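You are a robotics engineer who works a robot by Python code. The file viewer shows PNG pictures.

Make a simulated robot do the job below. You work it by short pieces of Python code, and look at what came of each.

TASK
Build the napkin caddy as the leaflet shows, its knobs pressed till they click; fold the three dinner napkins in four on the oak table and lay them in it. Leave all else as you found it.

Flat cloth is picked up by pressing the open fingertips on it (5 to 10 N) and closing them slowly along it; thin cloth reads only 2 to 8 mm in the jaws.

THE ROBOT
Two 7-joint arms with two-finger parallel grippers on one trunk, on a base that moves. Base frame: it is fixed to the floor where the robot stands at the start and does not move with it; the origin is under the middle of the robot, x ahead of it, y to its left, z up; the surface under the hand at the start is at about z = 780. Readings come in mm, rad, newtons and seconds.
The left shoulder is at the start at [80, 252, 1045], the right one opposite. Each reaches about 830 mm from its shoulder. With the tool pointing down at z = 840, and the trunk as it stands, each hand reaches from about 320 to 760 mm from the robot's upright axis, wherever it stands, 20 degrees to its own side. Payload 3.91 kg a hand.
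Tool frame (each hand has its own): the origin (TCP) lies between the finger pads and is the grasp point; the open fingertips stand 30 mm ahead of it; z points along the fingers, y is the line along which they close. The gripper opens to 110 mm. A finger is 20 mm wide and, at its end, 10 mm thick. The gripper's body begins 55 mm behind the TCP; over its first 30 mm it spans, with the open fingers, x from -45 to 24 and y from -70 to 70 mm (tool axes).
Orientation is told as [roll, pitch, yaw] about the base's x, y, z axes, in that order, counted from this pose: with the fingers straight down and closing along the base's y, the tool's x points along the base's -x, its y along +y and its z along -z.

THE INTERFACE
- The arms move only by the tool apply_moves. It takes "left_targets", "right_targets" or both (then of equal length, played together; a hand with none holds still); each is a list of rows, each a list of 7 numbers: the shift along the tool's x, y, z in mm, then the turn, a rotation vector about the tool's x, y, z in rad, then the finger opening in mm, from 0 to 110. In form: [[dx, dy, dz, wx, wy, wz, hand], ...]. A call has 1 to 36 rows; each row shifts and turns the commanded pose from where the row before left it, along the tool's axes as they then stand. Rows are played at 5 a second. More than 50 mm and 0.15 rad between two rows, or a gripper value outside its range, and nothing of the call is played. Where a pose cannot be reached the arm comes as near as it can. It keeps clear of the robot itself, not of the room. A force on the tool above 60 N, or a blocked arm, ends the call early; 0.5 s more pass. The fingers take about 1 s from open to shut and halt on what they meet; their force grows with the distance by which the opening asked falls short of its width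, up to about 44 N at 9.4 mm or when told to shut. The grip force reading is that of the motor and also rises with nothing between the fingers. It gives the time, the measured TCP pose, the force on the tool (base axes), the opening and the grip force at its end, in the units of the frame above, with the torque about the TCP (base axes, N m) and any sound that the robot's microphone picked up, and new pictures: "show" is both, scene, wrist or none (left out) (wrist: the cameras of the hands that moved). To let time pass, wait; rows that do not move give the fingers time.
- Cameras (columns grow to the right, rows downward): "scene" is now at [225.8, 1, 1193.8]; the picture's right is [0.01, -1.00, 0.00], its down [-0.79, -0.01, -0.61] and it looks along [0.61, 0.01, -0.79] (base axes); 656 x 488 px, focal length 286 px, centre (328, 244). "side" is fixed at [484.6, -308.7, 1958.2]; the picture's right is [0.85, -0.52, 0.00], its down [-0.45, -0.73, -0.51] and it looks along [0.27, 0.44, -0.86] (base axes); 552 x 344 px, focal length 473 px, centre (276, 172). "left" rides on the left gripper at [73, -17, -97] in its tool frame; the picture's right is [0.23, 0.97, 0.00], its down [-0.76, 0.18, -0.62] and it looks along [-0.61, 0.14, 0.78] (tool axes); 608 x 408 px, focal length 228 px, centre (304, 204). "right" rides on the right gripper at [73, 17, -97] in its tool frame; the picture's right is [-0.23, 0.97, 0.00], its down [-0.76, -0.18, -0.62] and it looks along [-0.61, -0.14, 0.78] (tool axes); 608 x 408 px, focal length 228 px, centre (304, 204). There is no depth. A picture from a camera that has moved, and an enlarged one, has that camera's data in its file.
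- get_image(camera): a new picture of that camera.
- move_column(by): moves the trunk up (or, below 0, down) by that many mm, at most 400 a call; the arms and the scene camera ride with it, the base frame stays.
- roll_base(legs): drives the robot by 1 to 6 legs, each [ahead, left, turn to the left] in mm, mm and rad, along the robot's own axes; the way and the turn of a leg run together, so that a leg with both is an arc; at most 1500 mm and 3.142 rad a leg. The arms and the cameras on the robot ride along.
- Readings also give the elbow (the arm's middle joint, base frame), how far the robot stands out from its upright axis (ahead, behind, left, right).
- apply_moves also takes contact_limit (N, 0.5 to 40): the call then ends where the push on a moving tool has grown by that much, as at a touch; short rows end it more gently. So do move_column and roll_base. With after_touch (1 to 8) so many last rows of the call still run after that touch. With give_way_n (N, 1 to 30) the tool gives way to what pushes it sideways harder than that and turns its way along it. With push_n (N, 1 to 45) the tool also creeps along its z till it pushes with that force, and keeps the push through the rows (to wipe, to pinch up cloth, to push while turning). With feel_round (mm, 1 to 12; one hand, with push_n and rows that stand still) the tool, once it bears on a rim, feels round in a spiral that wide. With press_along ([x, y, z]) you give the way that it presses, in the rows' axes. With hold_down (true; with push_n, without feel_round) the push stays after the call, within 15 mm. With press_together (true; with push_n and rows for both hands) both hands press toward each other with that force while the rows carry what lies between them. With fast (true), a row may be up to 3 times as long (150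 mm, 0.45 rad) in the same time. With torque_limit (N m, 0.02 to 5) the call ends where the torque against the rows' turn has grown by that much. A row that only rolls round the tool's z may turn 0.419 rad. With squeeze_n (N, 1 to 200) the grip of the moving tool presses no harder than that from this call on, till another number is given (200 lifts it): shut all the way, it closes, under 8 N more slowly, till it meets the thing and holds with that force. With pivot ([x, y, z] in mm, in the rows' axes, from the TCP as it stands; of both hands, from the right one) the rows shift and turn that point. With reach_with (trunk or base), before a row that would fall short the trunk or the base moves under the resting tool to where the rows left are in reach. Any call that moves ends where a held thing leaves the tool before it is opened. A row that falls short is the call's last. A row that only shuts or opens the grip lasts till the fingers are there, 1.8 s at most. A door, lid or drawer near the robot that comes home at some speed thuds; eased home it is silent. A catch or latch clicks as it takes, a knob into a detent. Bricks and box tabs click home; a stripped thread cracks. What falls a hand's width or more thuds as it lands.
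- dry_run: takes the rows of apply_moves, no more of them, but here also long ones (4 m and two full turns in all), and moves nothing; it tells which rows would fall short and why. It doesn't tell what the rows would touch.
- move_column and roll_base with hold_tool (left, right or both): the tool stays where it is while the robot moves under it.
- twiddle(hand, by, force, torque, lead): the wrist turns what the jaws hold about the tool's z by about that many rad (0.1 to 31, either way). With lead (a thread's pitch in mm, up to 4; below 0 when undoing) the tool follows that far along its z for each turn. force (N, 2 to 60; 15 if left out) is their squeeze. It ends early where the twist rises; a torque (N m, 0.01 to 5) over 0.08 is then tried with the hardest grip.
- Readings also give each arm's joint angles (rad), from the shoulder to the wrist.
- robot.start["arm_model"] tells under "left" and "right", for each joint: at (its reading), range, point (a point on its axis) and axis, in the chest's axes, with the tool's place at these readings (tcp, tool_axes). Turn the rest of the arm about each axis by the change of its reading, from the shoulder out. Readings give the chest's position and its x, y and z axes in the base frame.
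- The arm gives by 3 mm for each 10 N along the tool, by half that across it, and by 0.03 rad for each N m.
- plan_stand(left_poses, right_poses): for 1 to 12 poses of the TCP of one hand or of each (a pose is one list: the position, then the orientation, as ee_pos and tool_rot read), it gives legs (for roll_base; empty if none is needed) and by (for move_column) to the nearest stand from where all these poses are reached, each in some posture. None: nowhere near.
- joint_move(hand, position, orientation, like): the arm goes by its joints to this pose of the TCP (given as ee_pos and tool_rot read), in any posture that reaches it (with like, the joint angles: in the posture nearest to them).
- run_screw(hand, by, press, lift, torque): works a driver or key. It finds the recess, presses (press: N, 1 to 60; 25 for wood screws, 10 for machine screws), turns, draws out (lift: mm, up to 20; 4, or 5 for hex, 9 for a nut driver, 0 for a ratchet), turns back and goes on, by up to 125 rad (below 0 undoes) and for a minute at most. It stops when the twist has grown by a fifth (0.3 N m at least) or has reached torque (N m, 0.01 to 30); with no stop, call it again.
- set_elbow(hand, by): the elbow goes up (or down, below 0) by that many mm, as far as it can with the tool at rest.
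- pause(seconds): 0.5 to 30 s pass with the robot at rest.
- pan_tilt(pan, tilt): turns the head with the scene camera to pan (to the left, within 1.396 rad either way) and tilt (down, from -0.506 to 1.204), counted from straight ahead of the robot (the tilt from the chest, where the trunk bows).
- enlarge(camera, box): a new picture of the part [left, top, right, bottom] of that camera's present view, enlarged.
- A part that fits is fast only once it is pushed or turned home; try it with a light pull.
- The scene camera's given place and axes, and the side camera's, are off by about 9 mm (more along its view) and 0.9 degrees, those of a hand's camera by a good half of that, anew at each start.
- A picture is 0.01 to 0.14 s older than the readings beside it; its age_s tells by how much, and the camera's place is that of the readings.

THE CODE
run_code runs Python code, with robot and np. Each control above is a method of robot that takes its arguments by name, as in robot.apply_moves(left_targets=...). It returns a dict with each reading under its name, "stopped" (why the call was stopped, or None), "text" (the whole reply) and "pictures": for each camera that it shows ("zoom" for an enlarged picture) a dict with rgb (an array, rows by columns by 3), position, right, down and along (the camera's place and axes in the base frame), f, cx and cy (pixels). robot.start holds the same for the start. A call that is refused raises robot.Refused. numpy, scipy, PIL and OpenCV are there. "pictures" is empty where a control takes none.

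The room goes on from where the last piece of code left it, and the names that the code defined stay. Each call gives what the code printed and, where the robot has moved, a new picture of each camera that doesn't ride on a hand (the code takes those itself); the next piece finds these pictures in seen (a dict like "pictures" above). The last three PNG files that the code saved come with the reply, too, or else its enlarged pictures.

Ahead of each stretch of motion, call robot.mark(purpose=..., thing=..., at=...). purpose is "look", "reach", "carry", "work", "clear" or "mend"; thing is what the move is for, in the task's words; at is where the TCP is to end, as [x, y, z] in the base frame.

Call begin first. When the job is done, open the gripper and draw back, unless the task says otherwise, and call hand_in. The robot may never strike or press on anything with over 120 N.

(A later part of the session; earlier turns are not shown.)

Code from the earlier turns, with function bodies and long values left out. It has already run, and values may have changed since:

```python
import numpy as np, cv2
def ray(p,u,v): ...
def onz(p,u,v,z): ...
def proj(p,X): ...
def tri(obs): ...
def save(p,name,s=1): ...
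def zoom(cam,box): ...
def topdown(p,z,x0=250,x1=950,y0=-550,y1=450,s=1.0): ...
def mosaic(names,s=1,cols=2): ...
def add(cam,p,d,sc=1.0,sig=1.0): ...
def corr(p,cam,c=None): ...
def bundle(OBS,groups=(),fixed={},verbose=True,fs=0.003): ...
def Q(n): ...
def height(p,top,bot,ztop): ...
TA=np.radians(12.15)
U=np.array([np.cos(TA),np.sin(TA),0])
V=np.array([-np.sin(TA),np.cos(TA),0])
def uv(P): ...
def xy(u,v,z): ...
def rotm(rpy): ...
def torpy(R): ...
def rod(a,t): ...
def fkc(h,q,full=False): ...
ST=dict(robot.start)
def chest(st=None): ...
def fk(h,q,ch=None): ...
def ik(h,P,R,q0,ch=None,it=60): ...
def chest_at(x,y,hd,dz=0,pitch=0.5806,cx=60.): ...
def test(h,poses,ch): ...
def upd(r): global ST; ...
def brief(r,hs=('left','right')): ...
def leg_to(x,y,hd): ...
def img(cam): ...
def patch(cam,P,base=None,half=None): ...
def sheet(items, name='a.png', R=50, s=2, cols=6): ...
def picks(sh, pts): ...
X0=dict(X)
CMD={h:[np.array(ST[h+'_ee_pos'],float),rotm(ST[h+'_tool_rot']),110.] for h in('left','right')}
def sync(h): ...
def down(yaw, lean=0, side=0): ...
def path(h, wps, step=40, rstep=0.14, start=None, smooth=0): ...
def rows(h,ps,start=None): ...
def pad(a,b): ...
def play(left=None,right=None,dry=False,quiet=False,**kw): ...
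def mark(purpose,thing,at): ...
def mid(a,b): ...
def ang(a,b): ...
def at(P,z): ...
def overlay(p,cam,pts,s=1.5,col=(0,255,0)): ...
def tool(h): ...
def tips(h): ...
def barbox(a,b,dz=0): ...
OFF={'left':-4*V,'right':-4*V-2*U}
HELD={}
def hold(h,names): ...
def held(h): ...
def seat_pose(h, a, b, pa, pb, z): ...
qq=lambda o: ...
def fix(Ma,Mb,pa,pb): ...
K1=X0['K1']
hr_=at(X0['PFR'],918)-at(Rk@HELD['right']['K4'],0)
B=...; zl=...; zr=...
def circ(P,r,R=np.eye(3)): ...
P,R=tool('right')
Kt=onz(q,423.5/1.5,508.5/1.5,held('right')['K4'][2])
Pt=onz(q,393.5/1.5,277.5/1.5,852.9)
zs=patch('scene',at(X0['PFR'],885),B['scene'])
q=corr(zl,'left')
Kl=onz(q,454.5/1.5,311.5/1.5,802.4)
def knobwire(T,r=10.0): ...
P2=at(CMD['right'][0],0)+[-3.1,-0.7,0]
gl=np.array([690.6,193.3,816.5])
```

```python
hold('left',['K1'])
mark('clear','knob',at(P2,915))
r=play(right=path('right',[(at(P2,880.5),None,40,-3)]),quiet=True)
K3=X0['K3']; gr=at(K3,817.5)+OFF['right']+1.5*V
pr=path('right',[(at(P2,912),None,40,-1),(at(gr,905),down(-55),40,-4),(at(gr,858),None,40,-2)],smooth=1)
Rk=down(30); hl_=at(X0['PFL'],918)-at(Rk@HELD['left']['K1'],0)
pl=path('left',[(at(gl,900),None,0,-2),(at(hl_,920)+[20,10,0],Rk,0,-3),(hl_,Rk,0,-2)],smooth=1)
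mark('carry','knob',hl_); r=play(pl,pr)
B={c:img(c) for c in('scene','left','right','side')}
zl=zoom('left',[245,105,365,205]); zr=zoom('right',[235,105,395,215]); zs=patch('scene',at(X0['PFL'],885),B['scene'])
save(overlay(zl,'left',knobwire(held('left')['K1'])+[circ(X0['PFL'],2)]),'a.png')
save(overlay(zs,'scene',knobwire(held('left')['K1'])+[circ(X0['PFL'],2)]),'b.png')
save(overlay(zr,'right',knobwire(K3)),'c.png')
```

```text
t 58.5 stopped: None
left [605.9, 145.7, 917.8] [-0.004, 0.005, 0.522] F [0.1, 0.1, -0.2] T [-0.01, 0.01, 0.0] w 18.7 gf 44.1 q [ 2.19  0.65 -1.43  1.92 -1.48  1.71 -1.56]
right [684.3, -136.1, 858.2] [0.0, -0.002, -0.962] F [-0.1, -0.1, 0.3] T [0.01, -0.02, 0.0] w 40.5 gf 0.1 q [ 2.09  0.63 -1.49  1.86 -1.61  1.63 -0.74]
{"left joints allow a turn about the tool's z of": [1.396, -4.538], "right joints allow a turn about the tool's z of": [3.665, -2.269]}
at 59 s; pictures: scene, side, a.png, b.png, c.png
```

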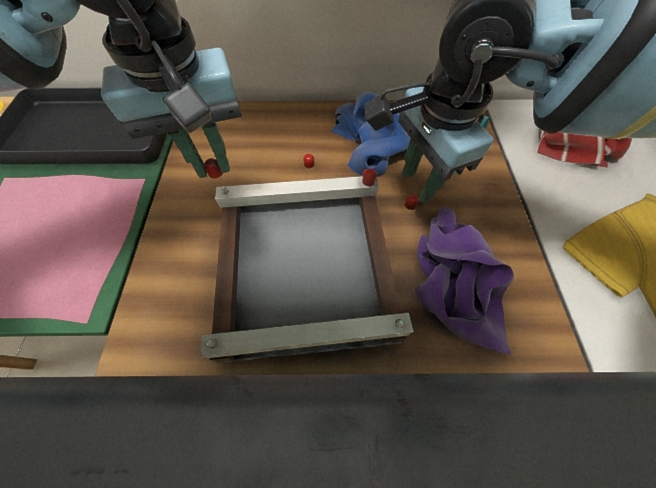

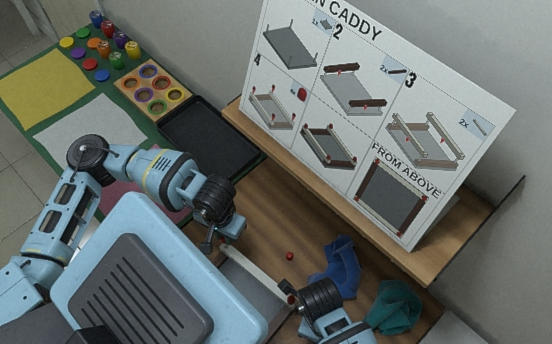

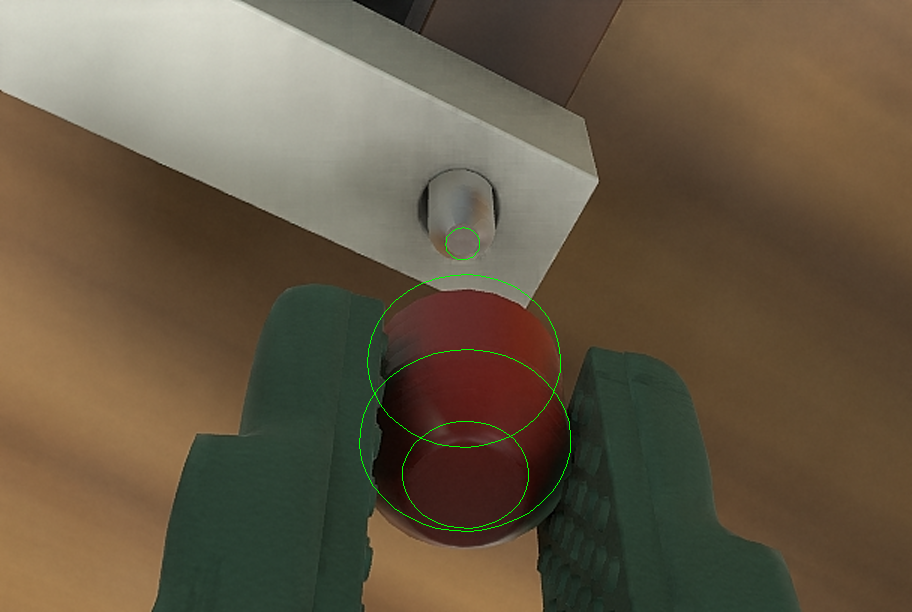

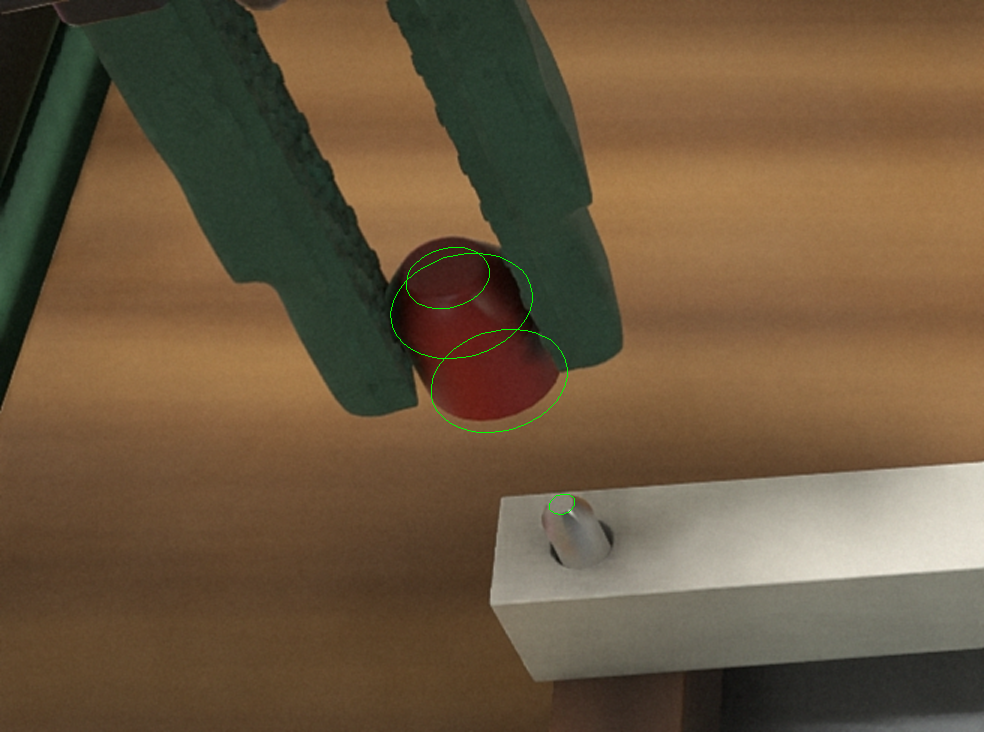

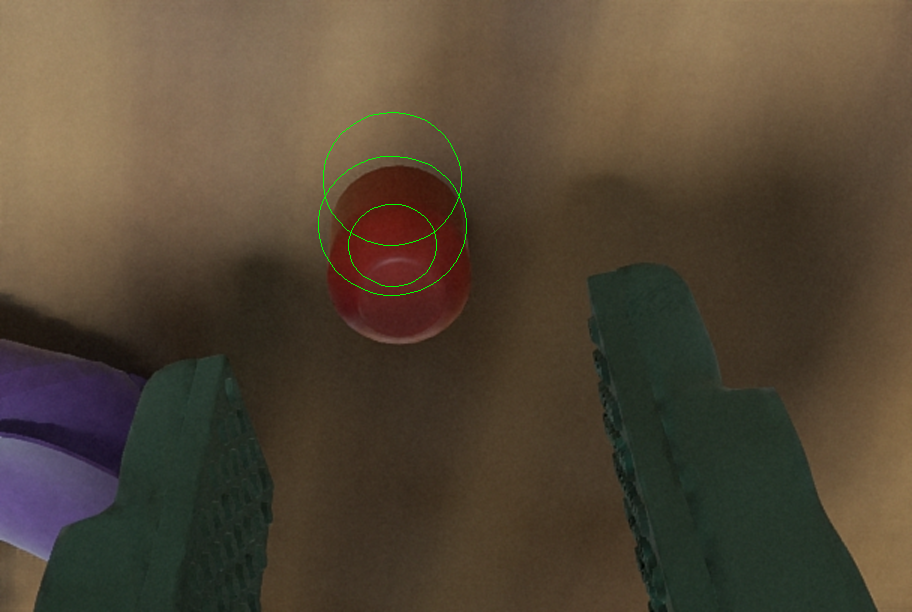

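```python
Kr=onz(corr(zr,'right'),399.5/1.5,296/1.5,802.4); P,R=tool('right'); gr=at(Kr-R@[-4.7,4.67,0],817.5); print(Kr,gr)
P2=at(CMD['left'][0],0)+[-1.5,-1.1,0]
mark('work','knob',at(P2,879))
r=play(path('left',[(at(P2,895),None,0,-2)]),path('right',[(at(gr,835),None,40,-2)]),quiet=True)
r=play(path('left',[(at(P2,874),None,0,-7)]),path('right',[(gr,None,40,-5)]),contact_limit=15)
save(zoom('left',[245,105,365,205]),'a.png'); save(patch('scene',at(X0['PFL'],860)),'b.png'); save(zoom('right',[235,105,395,215]),'c.png')
```

```text
[ 689.165 -138.955  802.4  ] [ 682.646 -137.77   817.5  ]
t 61.0 stopped: None
left [604.1, 144.1, 878.9] [-0.005, 0.002, 0.522] F [-1.8, 1.5, 11.0] T [0.05, 0.04, 0.0] w 18.7 gf 43.8 q [ 2.12  0.66 -1.47  1.94 -1.56  1.66 -1.55]
right [682.8, -138.4, 818.4] [0.002, -0.002, -0.962] F [-0.3, -0.3, 0.3] T [0.05, -0.05, 0.01] w 40.5 gf 0.1 q [ 2.05  0.64 -1.56  1.87 -1.66  1.55 -0.74]
{"left joints allow a turn about the tool's z of": [1.396, -4.538], "right joints allow a turn about the tool's z of": [3.665, -2.269], 'heard': 'snap'}
at 61 s; pictures: scene, side, a.png, b.png, c.png
```

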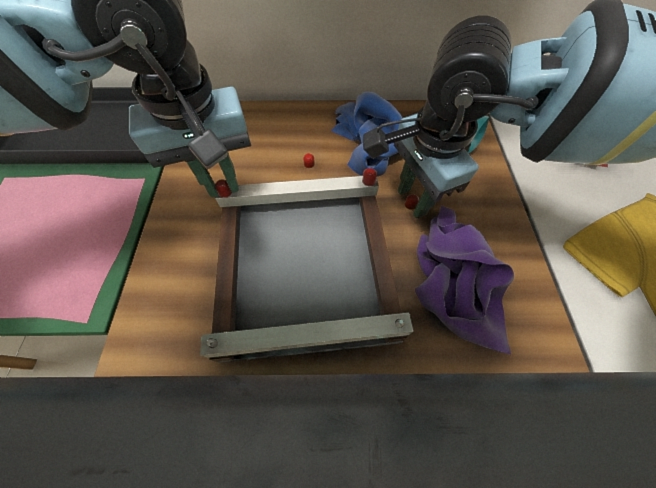

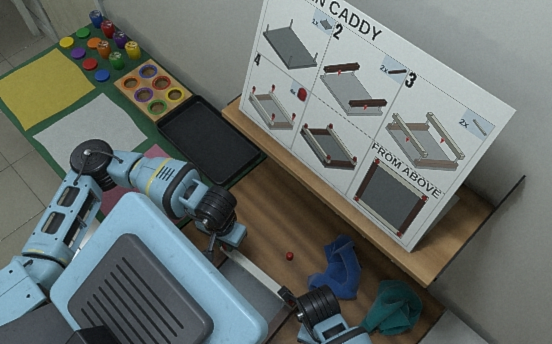

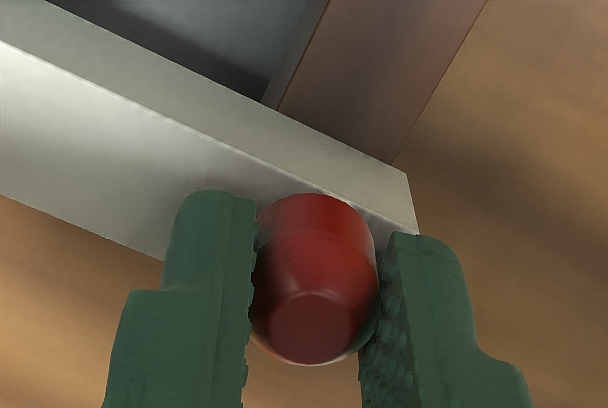

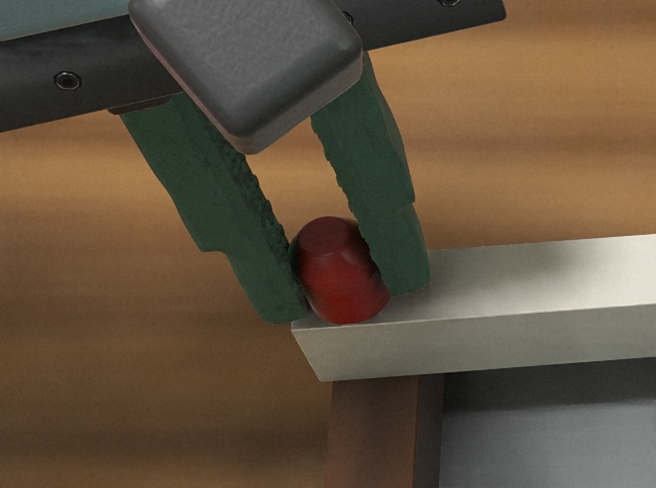

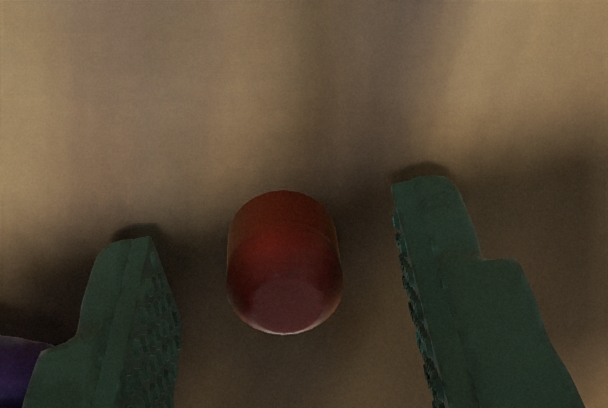

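```python
r=play(path('left',[(at(P2,880.7),None,0,-3)]),path('right',[(None,None,0,-3)]))
assert ST['left_contact_force'][2]<-2.5
hold('right',['K3'])
mark('clear','knob',at(P2,912))
r=play(left=path('left',[(at(P2,879),None,40,-3)]),quiet=True)
K2=X0['K2']; gl=at(K2,816.5)+[0,-1,0]
pl=path('left',[(at(P2,912),None,40,-1),(at(gl,905)-10*U,down(20),40,-5),(at(gl,860),None,40,-2)],smooth=1)
Rk=down(-55); hr_=at(X0['PNR'],918)-at(Rk@HELD['right']['K3'],0)
pr=path('right',[(at(gr,865),None,0,-1),(at(gr,905)-15*U,None,0,-1),(at(hr_,920)+20*U,Rk,0,-5),(hr_,Rk,0,-2)],smooth=1)
r=play(pl,pr,dry=True)
if 'every row' in r['text']:
    mark('carry','knob',hr_); r=play(pl,pr)
    B={c:img(c) for c in('scene','left','right','side')}
    zl=zoom('left',[225,105,385,215]); zr=zoom('right',[255,105,375,205]); zs=patch('scene',at(X0['PNR'],885),B['scene'])
    save(overlay(zr,'right',knobwire(held('right')['K3'])+[circ(X0['PNR'],2)]),'a.png')
    save(overlay(zs,'scene',knobwire(held('right')['K3'])+[circ(X0['PNR'],2)]),'b.png')
    save(overlay(zl,'left',knobwire(K2)),'c.png')
```

```text
t 61.8 stopped: None
left [604.2, 144.2, 878.9] [-0.003, 0.003, 0.52] F [-2.1, -1.2, -2.0] T [0.08, 0.02, -0.02] w 18.7 gf 44.1 q [ 2.12  0.66 -1.46  1.94 -1.56  1.66 -1.56]
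right [683.1, -138.5, 818.3] [0.002, -0.002, -0.962] F [0.0, 0.1, 0.0] T [-0.01, 0.0, 0.01] w 18.4 gf 44.1 q [ 2.05  0.64 -1.56  1.87 -1.66  1.55 -0.74]
{"left joints allow a turn about the tool's z of": [1.396, -4.538], "right joints allow a turn about the tool's z of": [3.665, -2.269]}
Traceback (most recent call last):
  File "code35", line 3, in <module>
    assert ST['left_contact_force'][2]<-2.5
           ^^^^^^^^^^^^^^^^^^^^^^^^^^^^^^^^
AssertionError
at 62 s; pictures: scene, side
```

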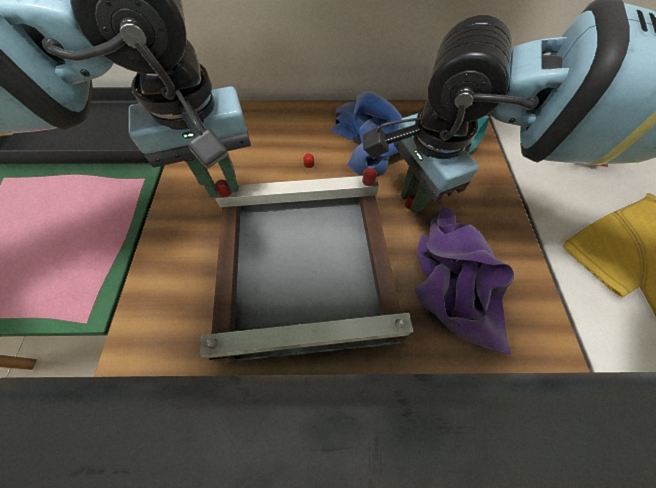

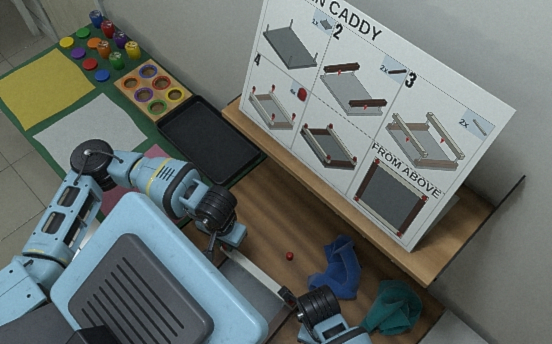

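```python
hold('right',['K3'])
mark('clear','knob',at(P2,912))
r=play(left=path('left',[(at(P2,879),None,40,-3)]),quiet=True)
K2=X0['K2']; gl=at(K2,816.5)+[0,-1,0]
pl=path('left',[(at(P2,912),None,40,-1),(at(gl,905)-10*U,down(20),40,-5),(at(gl,860),None,40,-2)],smooth=1)
Rk=down(-55); hr_=at(X0['PNR'],918)-at(Rk@HELD['right']['K3'],0)
pr=path('right',[(at(gr,865),None,0,-1),(at(gr,905)-15*U,None,0,-1),(at(hr_,920)+20*U,Rk,0,-5),(hr_,Rk,0,-2)],smooth=1)
r=play(pl,pr,dry=True)
if 'every row' in r['text']:
    mark('carry','knob',hr_); r=play(pl,pr)
    B={c:img(c) for c in('scene','left','right','side')}
    zl=zoom('left',[225,105,385,215]); zr=zoom('right',[255,105,375,205]); zs=patch('scene',at(X0['PNR'],885),B['scene'])
    save(overlay(zr,'right',knobwire(held('right')['K3'])+[circ(X0['PNR'],2)]),'a.png')
    save(overlay(zs,'scene',knobwire(held('right')['K3'])+[circ(X0['PNR'],2)]),'b.png')
    save(overlay(zl,'left',knobwire(K2)),'c.png')
```

```text
9 rows every row is in reach
t 66.0 stopped: None
left [739.0, 53.3, 860.1] [0.0, 0.0, 0.347] F [0.1, -0.3, 0.0] T [0.04, 0.01, 0.0] w 39.8 gf 0.0 q [ 2.12  0.18 -1.51  1.23 -1.61  1.61 -1.95]
right [464.4, -128.3, 918.3] [-0.002, -0.002, -0.962] F [-0.3, 0.2, 0.0] T [-0.03, -0.03, 0.01] w 18.4 gf 43.7 q [ 2.24  0.48 -1.39  2.47 -1.35  1.65  0.04]
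{"left joints allow a turn about the tool's z of": [1.047, -4.887], "right joints allow a turn about the tool's z of": [3.142, -2.967]}
at 66 s; pictures: scene, side, a.png, b.png, c.png
```

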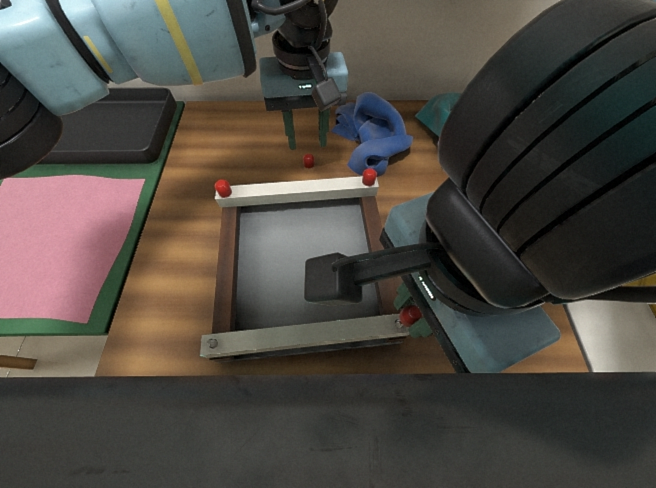

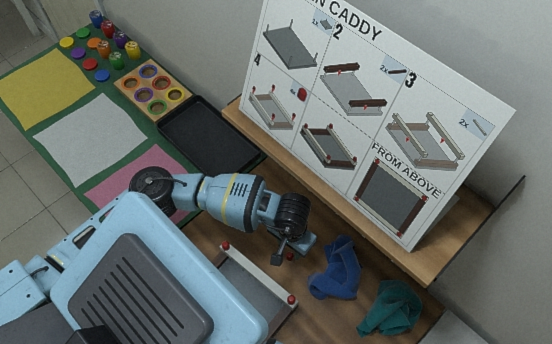

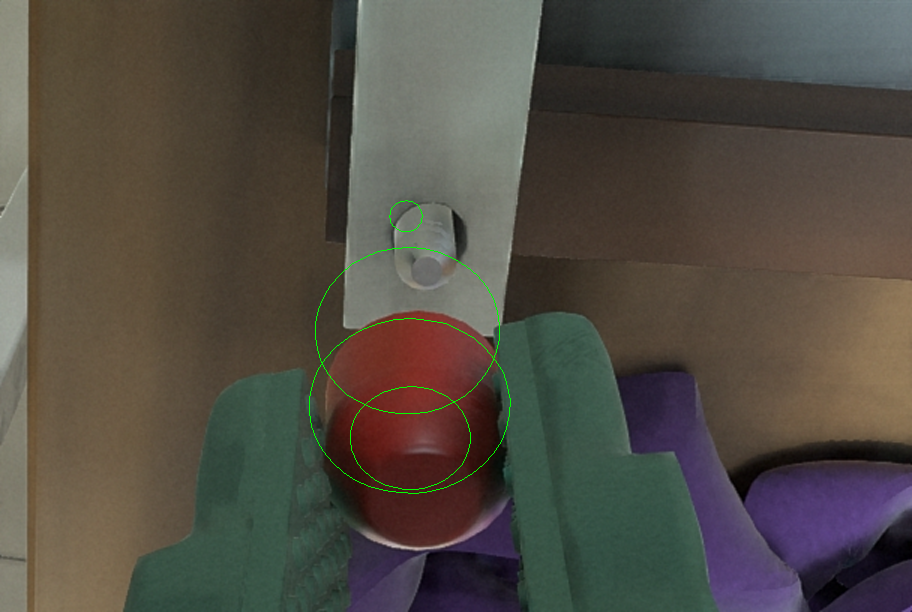

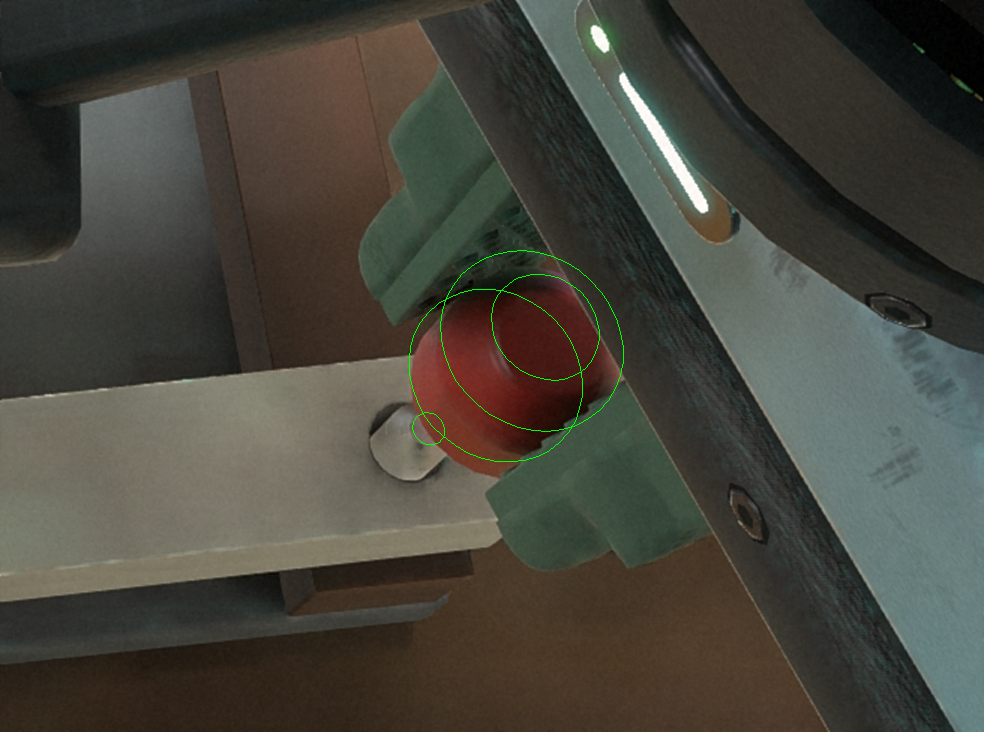

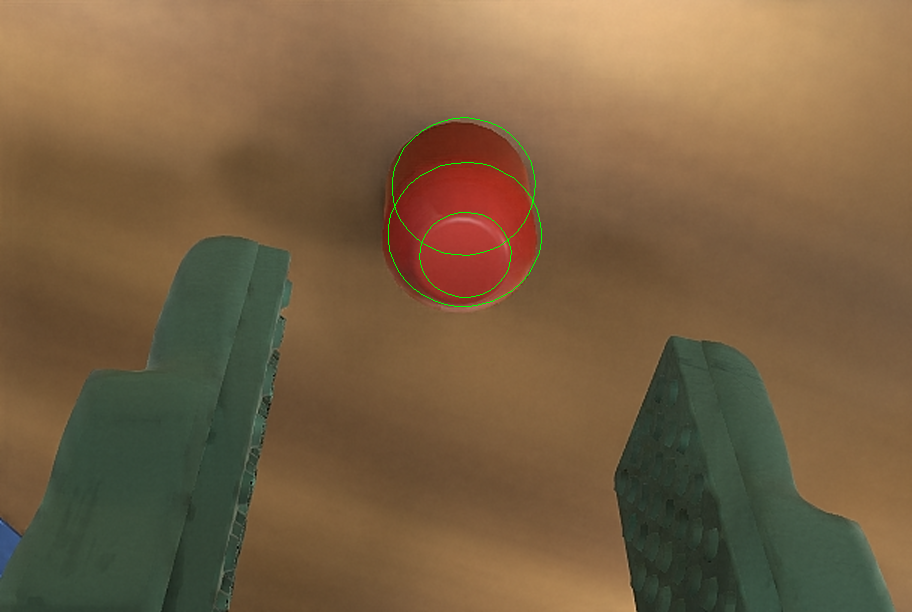

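```python
q=corr(zr,'right'); Kt=onz(q,(411+8.5)/1.5,(437.5+60)/1.5,held('right')['K3'][2]); Pt=onz(q,427.5/1.5,270.5/1.5,852.9); print(uv(Pt-Kt))
d=0.5*(at(Pt-Kt,0)+1.5*U+0.5*V); assert np.linalg.norm(d)<4
P2=at(CMD['right'][0],0)+d; gl=gl+[0,0.5,0]
mark('work','knob',at(P2,879))
r=play(path('left',[(at(gl,835),None,40,-2)]),path('right',[(at(P2,895),None,0,-2)]),quiet=True)
r=play(path('left',[(gl,None,40,-5)]),path('right',[(at(P2,875),None,0,-7)]),contact_limit=15)
save(zoom('right',[255,105,375,205]),'a.png'); save(patch('scene',at(X0['PNR'],860)),'b.png'); save(zoom('left',[235,105,395,215]),'c.png')
```

```text
[  1.831   1.139 -49.512]
t 68.5 stopped: None
left [738.7, 54.2, 817.2] [0.0, 0.0, 0.347] F [-0.1, -0.2, 0.0] T [0.03, 0.0, 0.0] w 39.8 gf 0.0 q [ 2.06  0.18 -1.55  1.23 -1.66  1.55 -1.96]
right [465.8, -126.5, 879.4] [0.0, -0.004, -0.96] F [-0.2, 0.0, 11.3] T [-0.14, -0.08, 0.02] w 18.4 gf 43.5 q [ 2.17  0.48 -1.49  2.48 -1.49  1.61  0.04]
{"left joints allow a turn about the tool's z of": [1.047, -4.887], "right joints allow a turn about the tool's z of": [2.967, -2.967], 'heard': 'snap'}
at 69 s; pictures: scene, side, a.png, b.png, c.png
```

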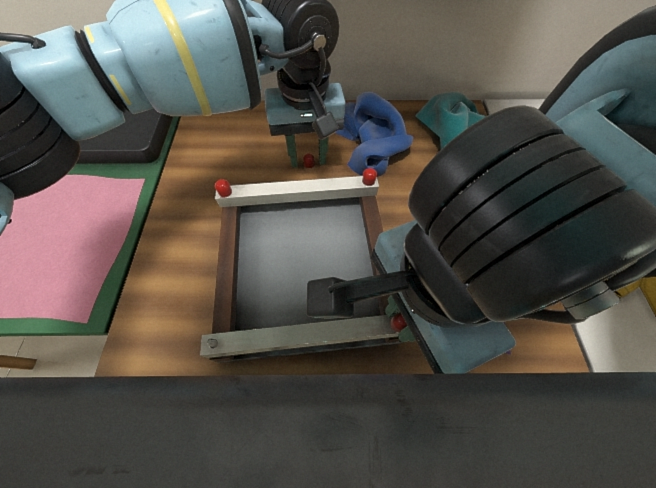

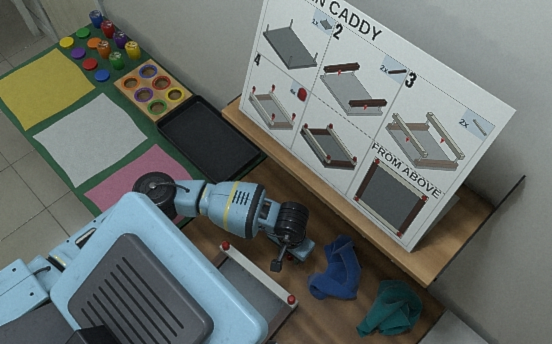

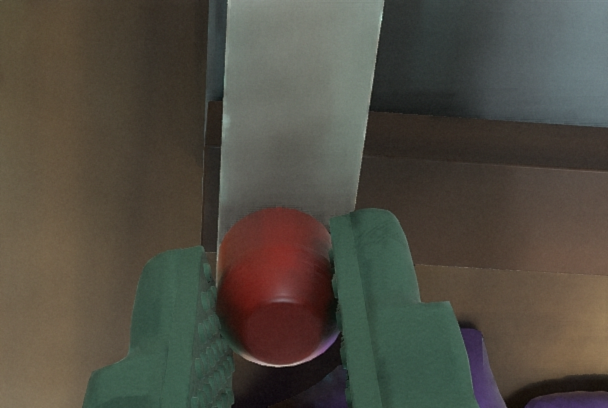

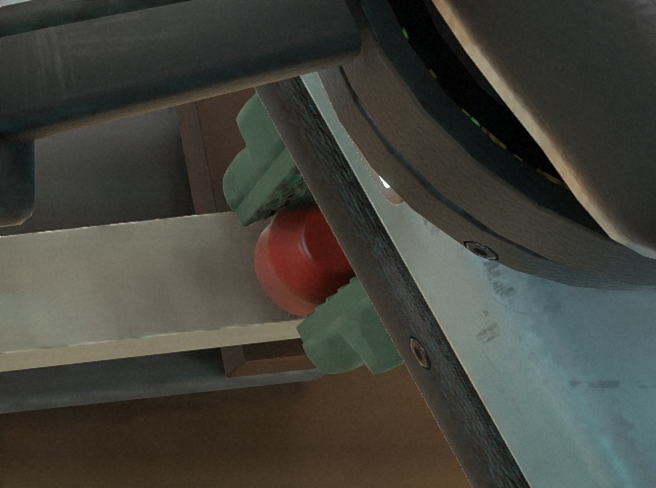

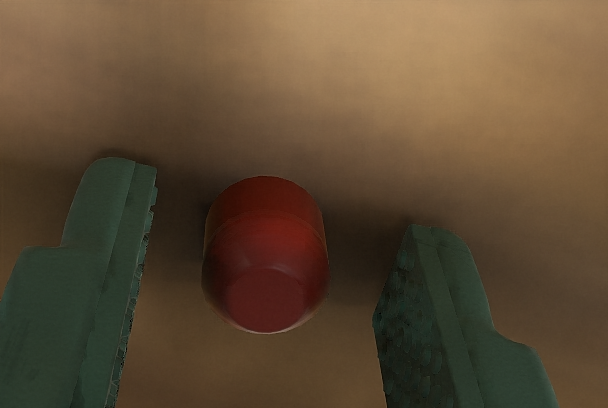

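```python
r=play(path('left',[(None,None,0,-3)]),path('right',[(at(P2,881.8),None,0,-3)]))
hold('left',['K2'])
if abs(ST['right_ee_pos'][2]-879.4)<1.0 and ST['left_grip_width']>15:
    mark('clear','knob',at(P2,930))
    r=play(right=path('right',[(at(P2,879.6),None,44,-3)]),quiet=True)
    pl=path('left',[(at(gl,880),None,0,-2),(at(gl,925)-50*U+60*V,None,0,-3)],smooth=1)
    pr=path('right',[(at(P2,915),None,44,-2),(xy(520,-260,950),None,44,-3)],smooth=1)
    r=play(pl,pr)
    b=xy(10,-275,0); lg=leg_to(b[0],b[1],TA); print(lg)
    mark('carry','knob',np.array(ST['left_ee_pos'])-135*U-140*V)
    r=upd(robot.roll_base(legs=[lg])); print(r['text']); sync('left'); sync('right')
```

```text
t 69.6 stopped: None
left [738.9, 54.2, 817.3] [0.0, 0.0, 0.347] F [-0.1, -0.1, -0.3] T [0.01, -0.02, 0.0] w 18.4 gf 44.5 q [ 2.06  0.18 -1.55  1.23 -1.66  1.55 -1.96]
right [466.0, -126.1, 882.1] [-0.004, -0.002, -0.962] F [-0.3, -0.2, 0.4] T [0.02, -0.05, 0.01] w 18.4 gf 43.9 q [ 2.17  0.48 -1.48  2.48 -1.48  1.61  0.04]
{"left joints allow a turn about the tool's z of": [1.047, -4.887], "right joints allow a turn about the tool's z of": [2.967, -2.967], 'heard': 'pop'}
at 70 s; pictures: scene, side
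```

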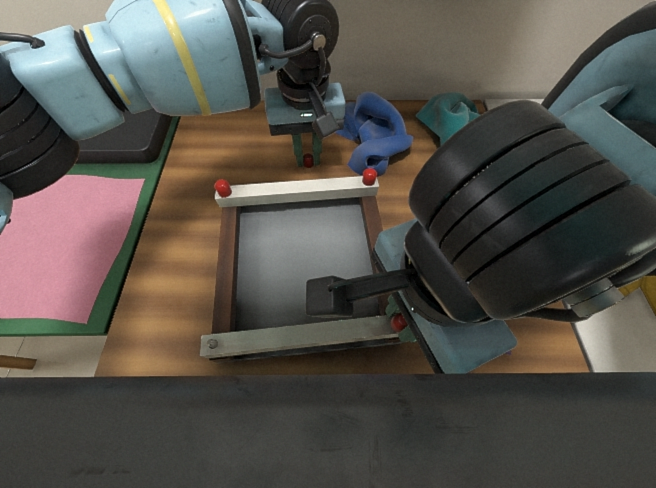

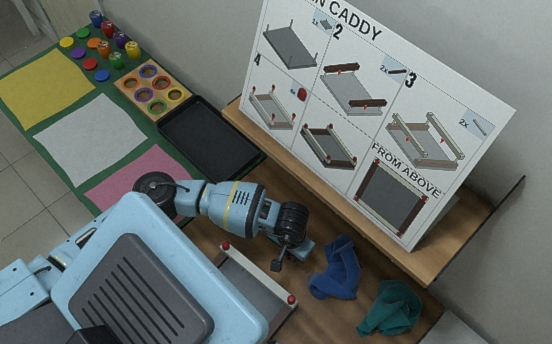

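```python
mark('mend','knob',at(P2,879))
r=play(right=path('right',[(at(P2,894),None,0,-2)]),quiet=True)
r=play(right=path('right',[(at(P2,874),None,0,-7)]),contact_limit=18)
z0=ST['right_ee_pos'][2]
if r.get('heard')=='snap':
    r=play(right=path('right',[(at(P2,z0+1.0),None,0,-4)]))
```

```text
t 72.0 stopped: None
right [465.9, -126.4, 879.3] [-0.004, -0.002, -0.962] F [0.1, -0.8, 16.0] T [-0.15, 0.09, 0.0] w 18.4 gf 43.7 q [ 2.16  0.48 -1.49  2.48 -1.49  1.62  0.04]
{"right joints allow a turn about the tool's z of": [2.967, -2.967], 'heard': 'snap'}
t 73.0 stopped: None
right [466.0, -126.4, 879.3] [-0.005, -0.002, -0.962] F [-0.1, 1.0, -3.3] T [-0.05, 0.03, 0.0] w 18.4 gf 43.9 q [ 2.16  0.48 -1.48  2.48 -1.48  1.62  0.04]
{"right joints allow a turn about the tool's z of": [2.967, -2.967]}
at 73 s; pictures: scene, side
```

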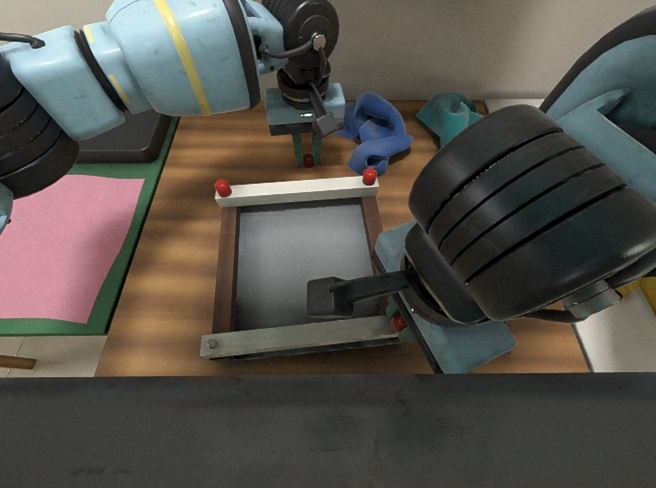

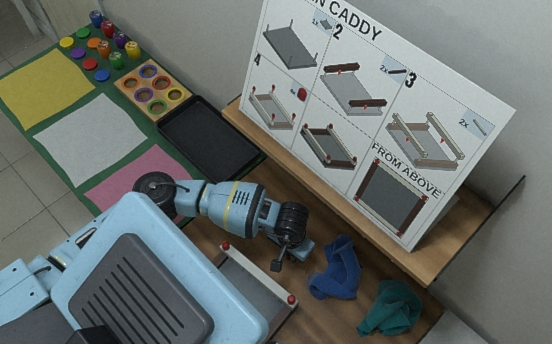

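```python
mark('clear','knob',at(P2,930))
r=play(right=path('right',[(at(P2,879),None,44,-3)]),quiet=True); print(r.get('heard'))
pl=path('left',[(at(gl,880),None,0,-2),(at(gl,925)-60*U+120*V,down(30),0,-4)],smooth=1)
pr=path('right',[(at(P2,915),None,44,-2),(xy(560,-250,950),None,44,-4)],smooth=1)
mark('carry','knob',pl[-1][0]); r=play(pl,pr)
b=xy(10,-275,0); lg=leg_to(b[0],b[1],TA); print(lg)
mark('carry','knob',np.array(ST['left_ee_pos'])-135*U-140*V)
r=upd(robot.roll_base(legs=[lg])); print(r['text']); sync('left'); sync('right')
```

```text
None
t 75.7 stopped: None
left [653.9, 158.9, 925.3] [-0.005, 0.001, 0.524] F [-0.1, -0.1, -0.1] T [0.02, 0.0, 0.01] w 18.4 gf 44.0 q [ 2.19  0.59 -1.42  1.71 -1.51  1.73 -1.7 ]
right [601.1, -127.1, 950.0] [-0.005, -0.004, -0.96] F [0.0, -0.3, 0.1] T [0.05, 0.0, 0.0] w 43.5 gf 0.1 q [ 2.26  0.6  -1.39  2.08 -1.37  1.74 -0.46]
{"left joints allow a turn about the tool's z of": [1.222, -4.712], "right joints allow a turn about the tool's z of": [3.491, -2.443]}
[-135.63654723973627, -143.04118568601058, -0.002942495882688939]
t: 77.7
left_ee_pos: [553.5, -12.0, 924.2]
left_tool_rot: [-0.005, 0.004, 0.515]
left_contact_force: [-0.1, 0.2, -0.1]
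left_ft_torque: [0.0, -0.02, 0.0]
left_grip_width: 18.4
left_gripper_force: 43.9
left_joint angles: [2.192, 0.59, -1.424, 1.707, -1.51, 1.728, -1.705]
left_elbow: [346.1, 211.9, 1063.1]
right_ee_pos: [497.2, -297.3, 949.8]
right_tool_rot: [-0.004, -0.005, -0.969]
right_contact_force: [0.3, 0.3, 0.0]
right_ft_torque: [-0.02, 0.04, 0.0]
right_grip_width: 43.5
right_gripper_force: 0.2
right_joint angles: [2.257, 0.6, -1.386, 2.082, -1.372, 1.744, -0.463]
right_elbow: [509.0, -600.0, 1083.0]
trunk travel left (down, up): [-308.0, 206.0]
robot x, y, heading: [65.7, -267.1, 0.198]
stands out: [580.0, 310.0, 480.0, 480.0]
chest position: [126.8, -253.8, 1057.2]
chest axes: [[0.8193, 0.1685, -0.548], [-0.2019, 0.9794, -0.0008], [0.5366, 0.1113, 0.8365]]
head pan, tilt: [0.0, 1.1]
at 78 s; pictures: scene, side
```

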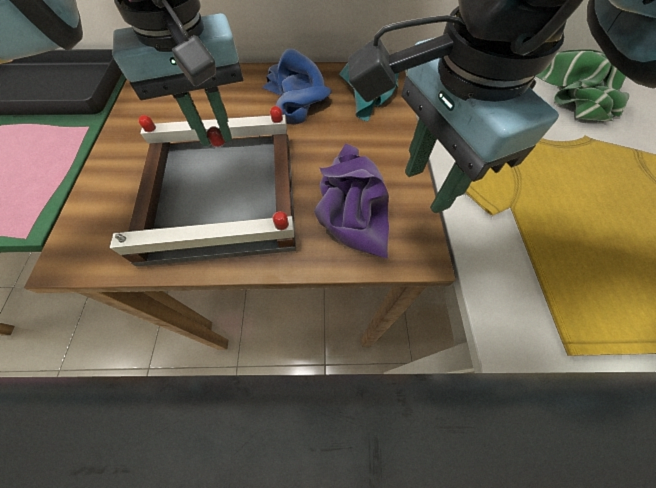

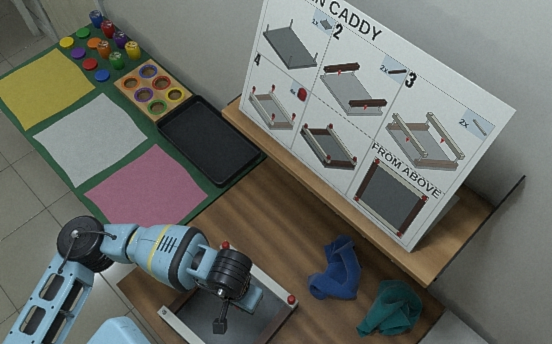

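```python
B={c:img(c) for c in('scene','left','right','side')}
items=[(n+' '+cam,cam,patch(cam,X0[n],B[cam]),X0[n]) for cam,n in(('scene','PNL'),('side','PNL'))]
sh=sheet(items,'c.png',cols=2)
ZP={'s':zoom('scene',[295,135,415,265]),'r':B['right']}
Rk=down(30); HELD['left']['K2']=np.array([-1.2,0,15])
hl_=at(X0['PNL'],918)-at(Rk@HELD['left']['K2'],0)
pl=path('left',[(at(hl_,922)+20*U,Rk,0,-4),(hl_,Rk,0,-2)],smooth=1)
r=play(pl,dry=True)
if 'every row' in r['text']:
    mark('carry','knob',hl_); r=play(pl)
    B={c:img(c) for c in('scene','left','right','side')}
    zl=zoom('left',[245,105,365,205]); zs=patch('scene',at(X0['PNL'],885),B['scene'])
    save(overlay(zl,'left',knobwire(held('left')['K2'])+[circ(X0['PNL'],2)]),'a.png')
    save(overlay(zs,'scene',knobwire(held('left')['K2'])+[circ(X0['PNL'],2)]),'b.png')
```

```text
6 rows every row is in reach
t 79.9 stopped: None
left [401.4, 79.5, 918.1] [-0.003, 0.002, 0.524] F [-0.2, -0.2, -0.2] T [0.02, -0.01, 0.0] w 18.4 gf 43.8 q [ 2.17  1.12 -1.37  2.26 -1.42  1.73 -1.66]
{"left joints allow a turn about the tool's z of": [1.222, -4.712]}
at 80 s; pictures: scene, side, c.png, a.png, b.png
```

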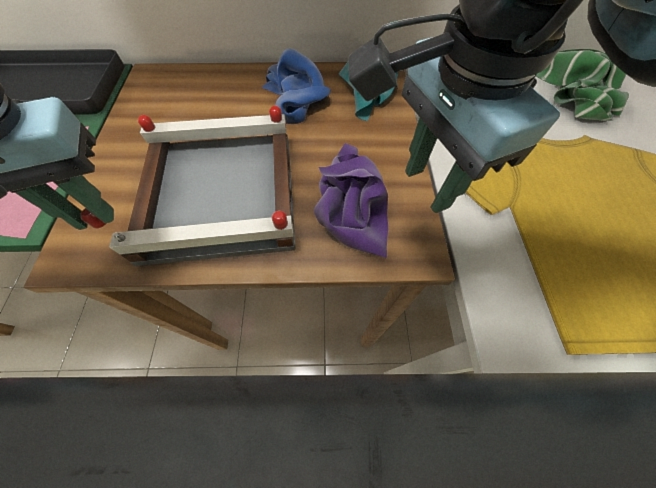

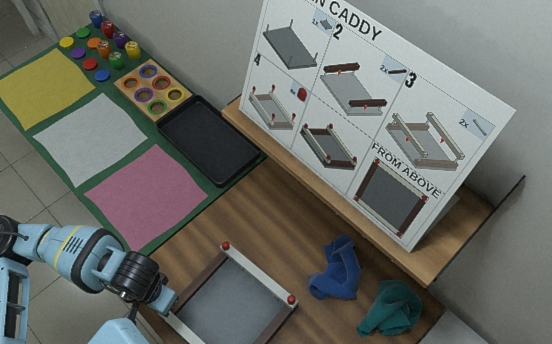

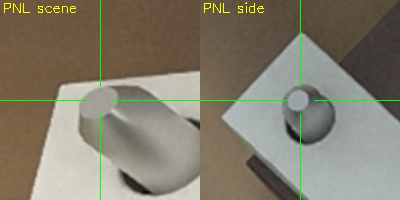

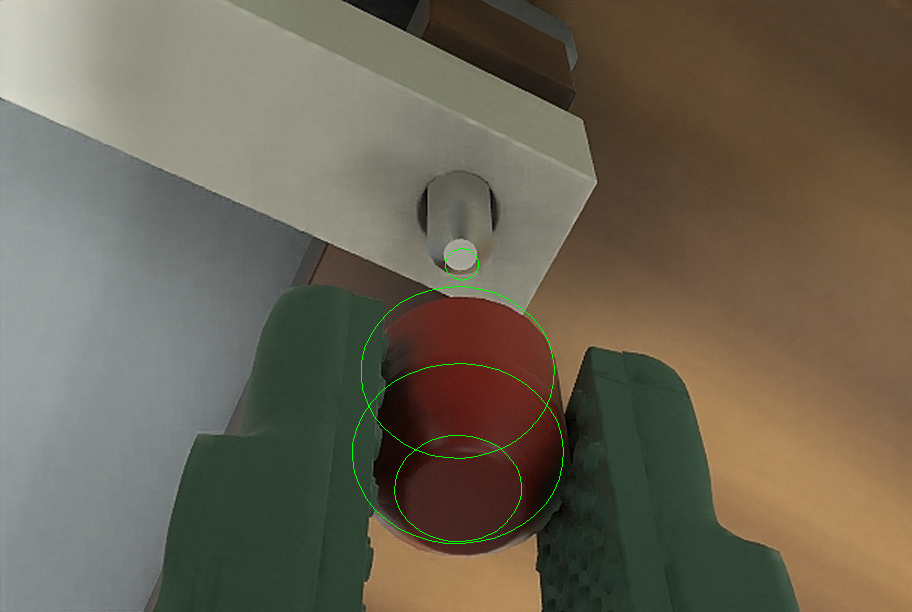

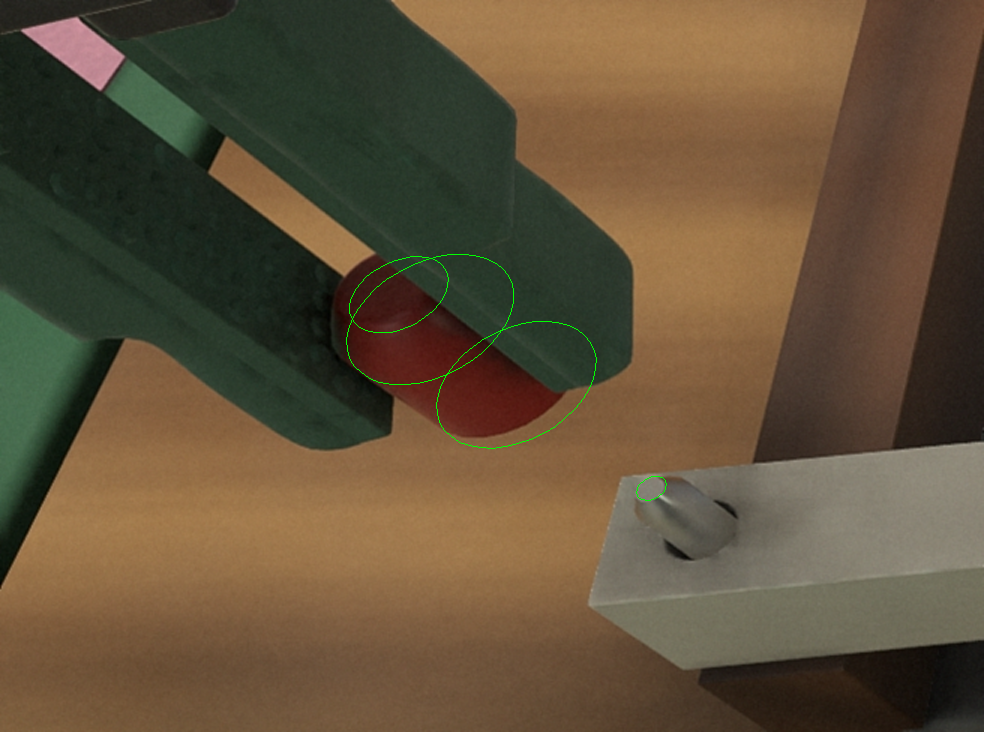

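```python
P2=at(CMD['left'][0],0)+np.array([-1.4,-0.8,0])-0.5*V
mark('work','knob',at(P2,879))
r=play(path('left',[(at(P2,895),None,0,-2)]),quiet=True)
r=play(path('left',[(at(P2,873),None,0,-7)]),contact_limit=16)
z0=ST['left_ee_pos'][2]
if r.get('heard')=='snap':
    r=play(path('left',[(at(P2,z0+1.5),None,0,-4)]))
save(zoom('left',[245,105,365,205]),'a.png'); save(patch('scene',at(X0['PNL'],860)),'b.png')
```

```text
t 82.4 stopped: None
left [400.9, 79.0, 877.9] [0.0, -0.005, 0.523] F [1.4, 0.8, 10.1] T [0.14, 0.07, -0.02] w 18.4 gf 44.0 q [ 2.08  1.13 -1.41  2.29 -1.54  1.66 -1.66]
{"left joints allow a turn about the tool's z of": [1.222, -4.538], 'heard': 'snap'}
t 83.4 stopped: None
left [400.9, 79.0, 877.8] [0.0, -0.004, 0.523] F [3.2, -0.6, -5.1] T [0.13, -0.06, -0.02] w 18.4 gf 43.7 q [ 2.08  1.13 -1.41  2.29 -1.53  1.66 -1.66]
{"left joints allow a turn about the tool's z of": [1.222, -4.538]}
at 83 s; pictures: scene, side, a.png, b.png
```

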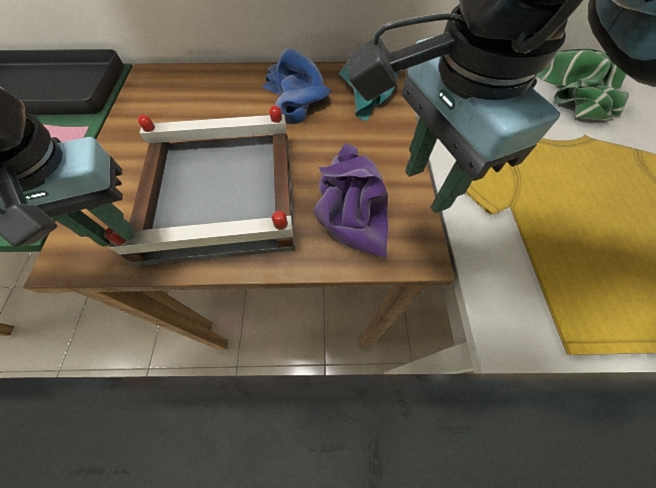

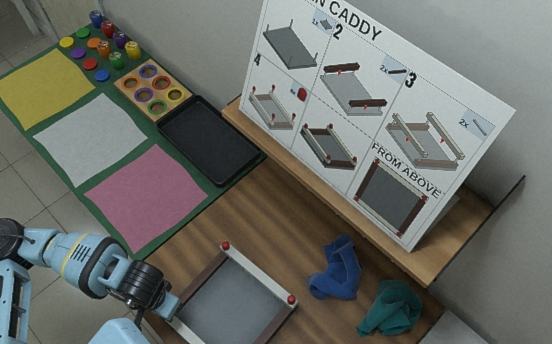

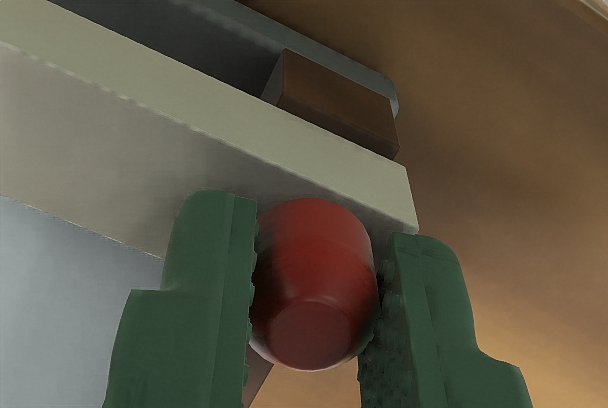

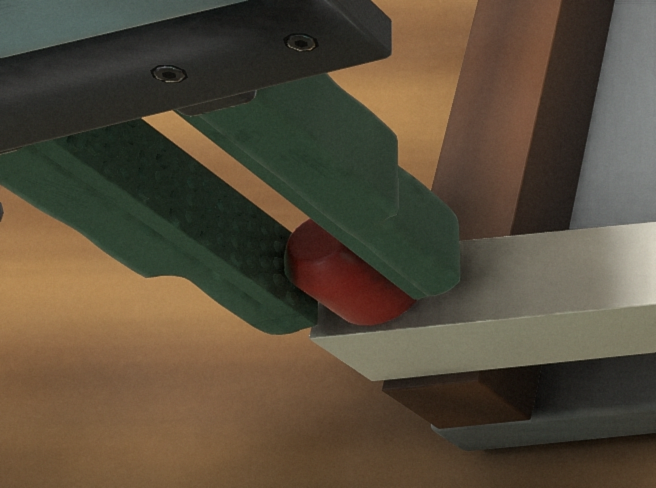

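```python
mark('clear','knob',at(P2,912))
r=play(path('left',[(at(P2,877.5),None,44,-3),(at(P2,908),None,44,-1)]),quiet=True); print(r.get('heard'))
gb=at(mid('PNL','PFL'),836)+[0,-1,0]
mark('reach','napkin caddy',at(gb,875))
r=play(path('left',[(at(gb,905),down(17.5),44,-3),(at(gb,872),None,44,-1)],smooth=1))
B={c:img(c) for c in('scene','left','right','side')}
def bright(a,g=0.6):
    a=a['rgb'] if isinstance(a,dict) else a
    return np.clip(255*(a/255.)**g,0,255).astype(np.uint8)
zs=zoom('scene',[295,135,415,265]); save(bright(zs),'a.png',2); save(bright(B['right']),'b.png',2)
save(overlay(B['left'],'left',tips('left')+[barbox('PNL','PFL',-33)]),'c.png')
```

```text
None
t 87.4 stopped: None
left [502.9, 111.6, 872.7] [0.0, -0.004, 0.304] F [0.1, 0.0, 0.1] T [0.0, 0.01, -0.01] w 44.5 gf 0.0 q [ 2.08  0.96 -1.42  1.88 -1.59  1.67 -2.13]
{"left joints allow a turn about the tool's z of": [0.873, -5.061]}
at 87 s; pictures: scene, side, a.png, b.png, c.png
```

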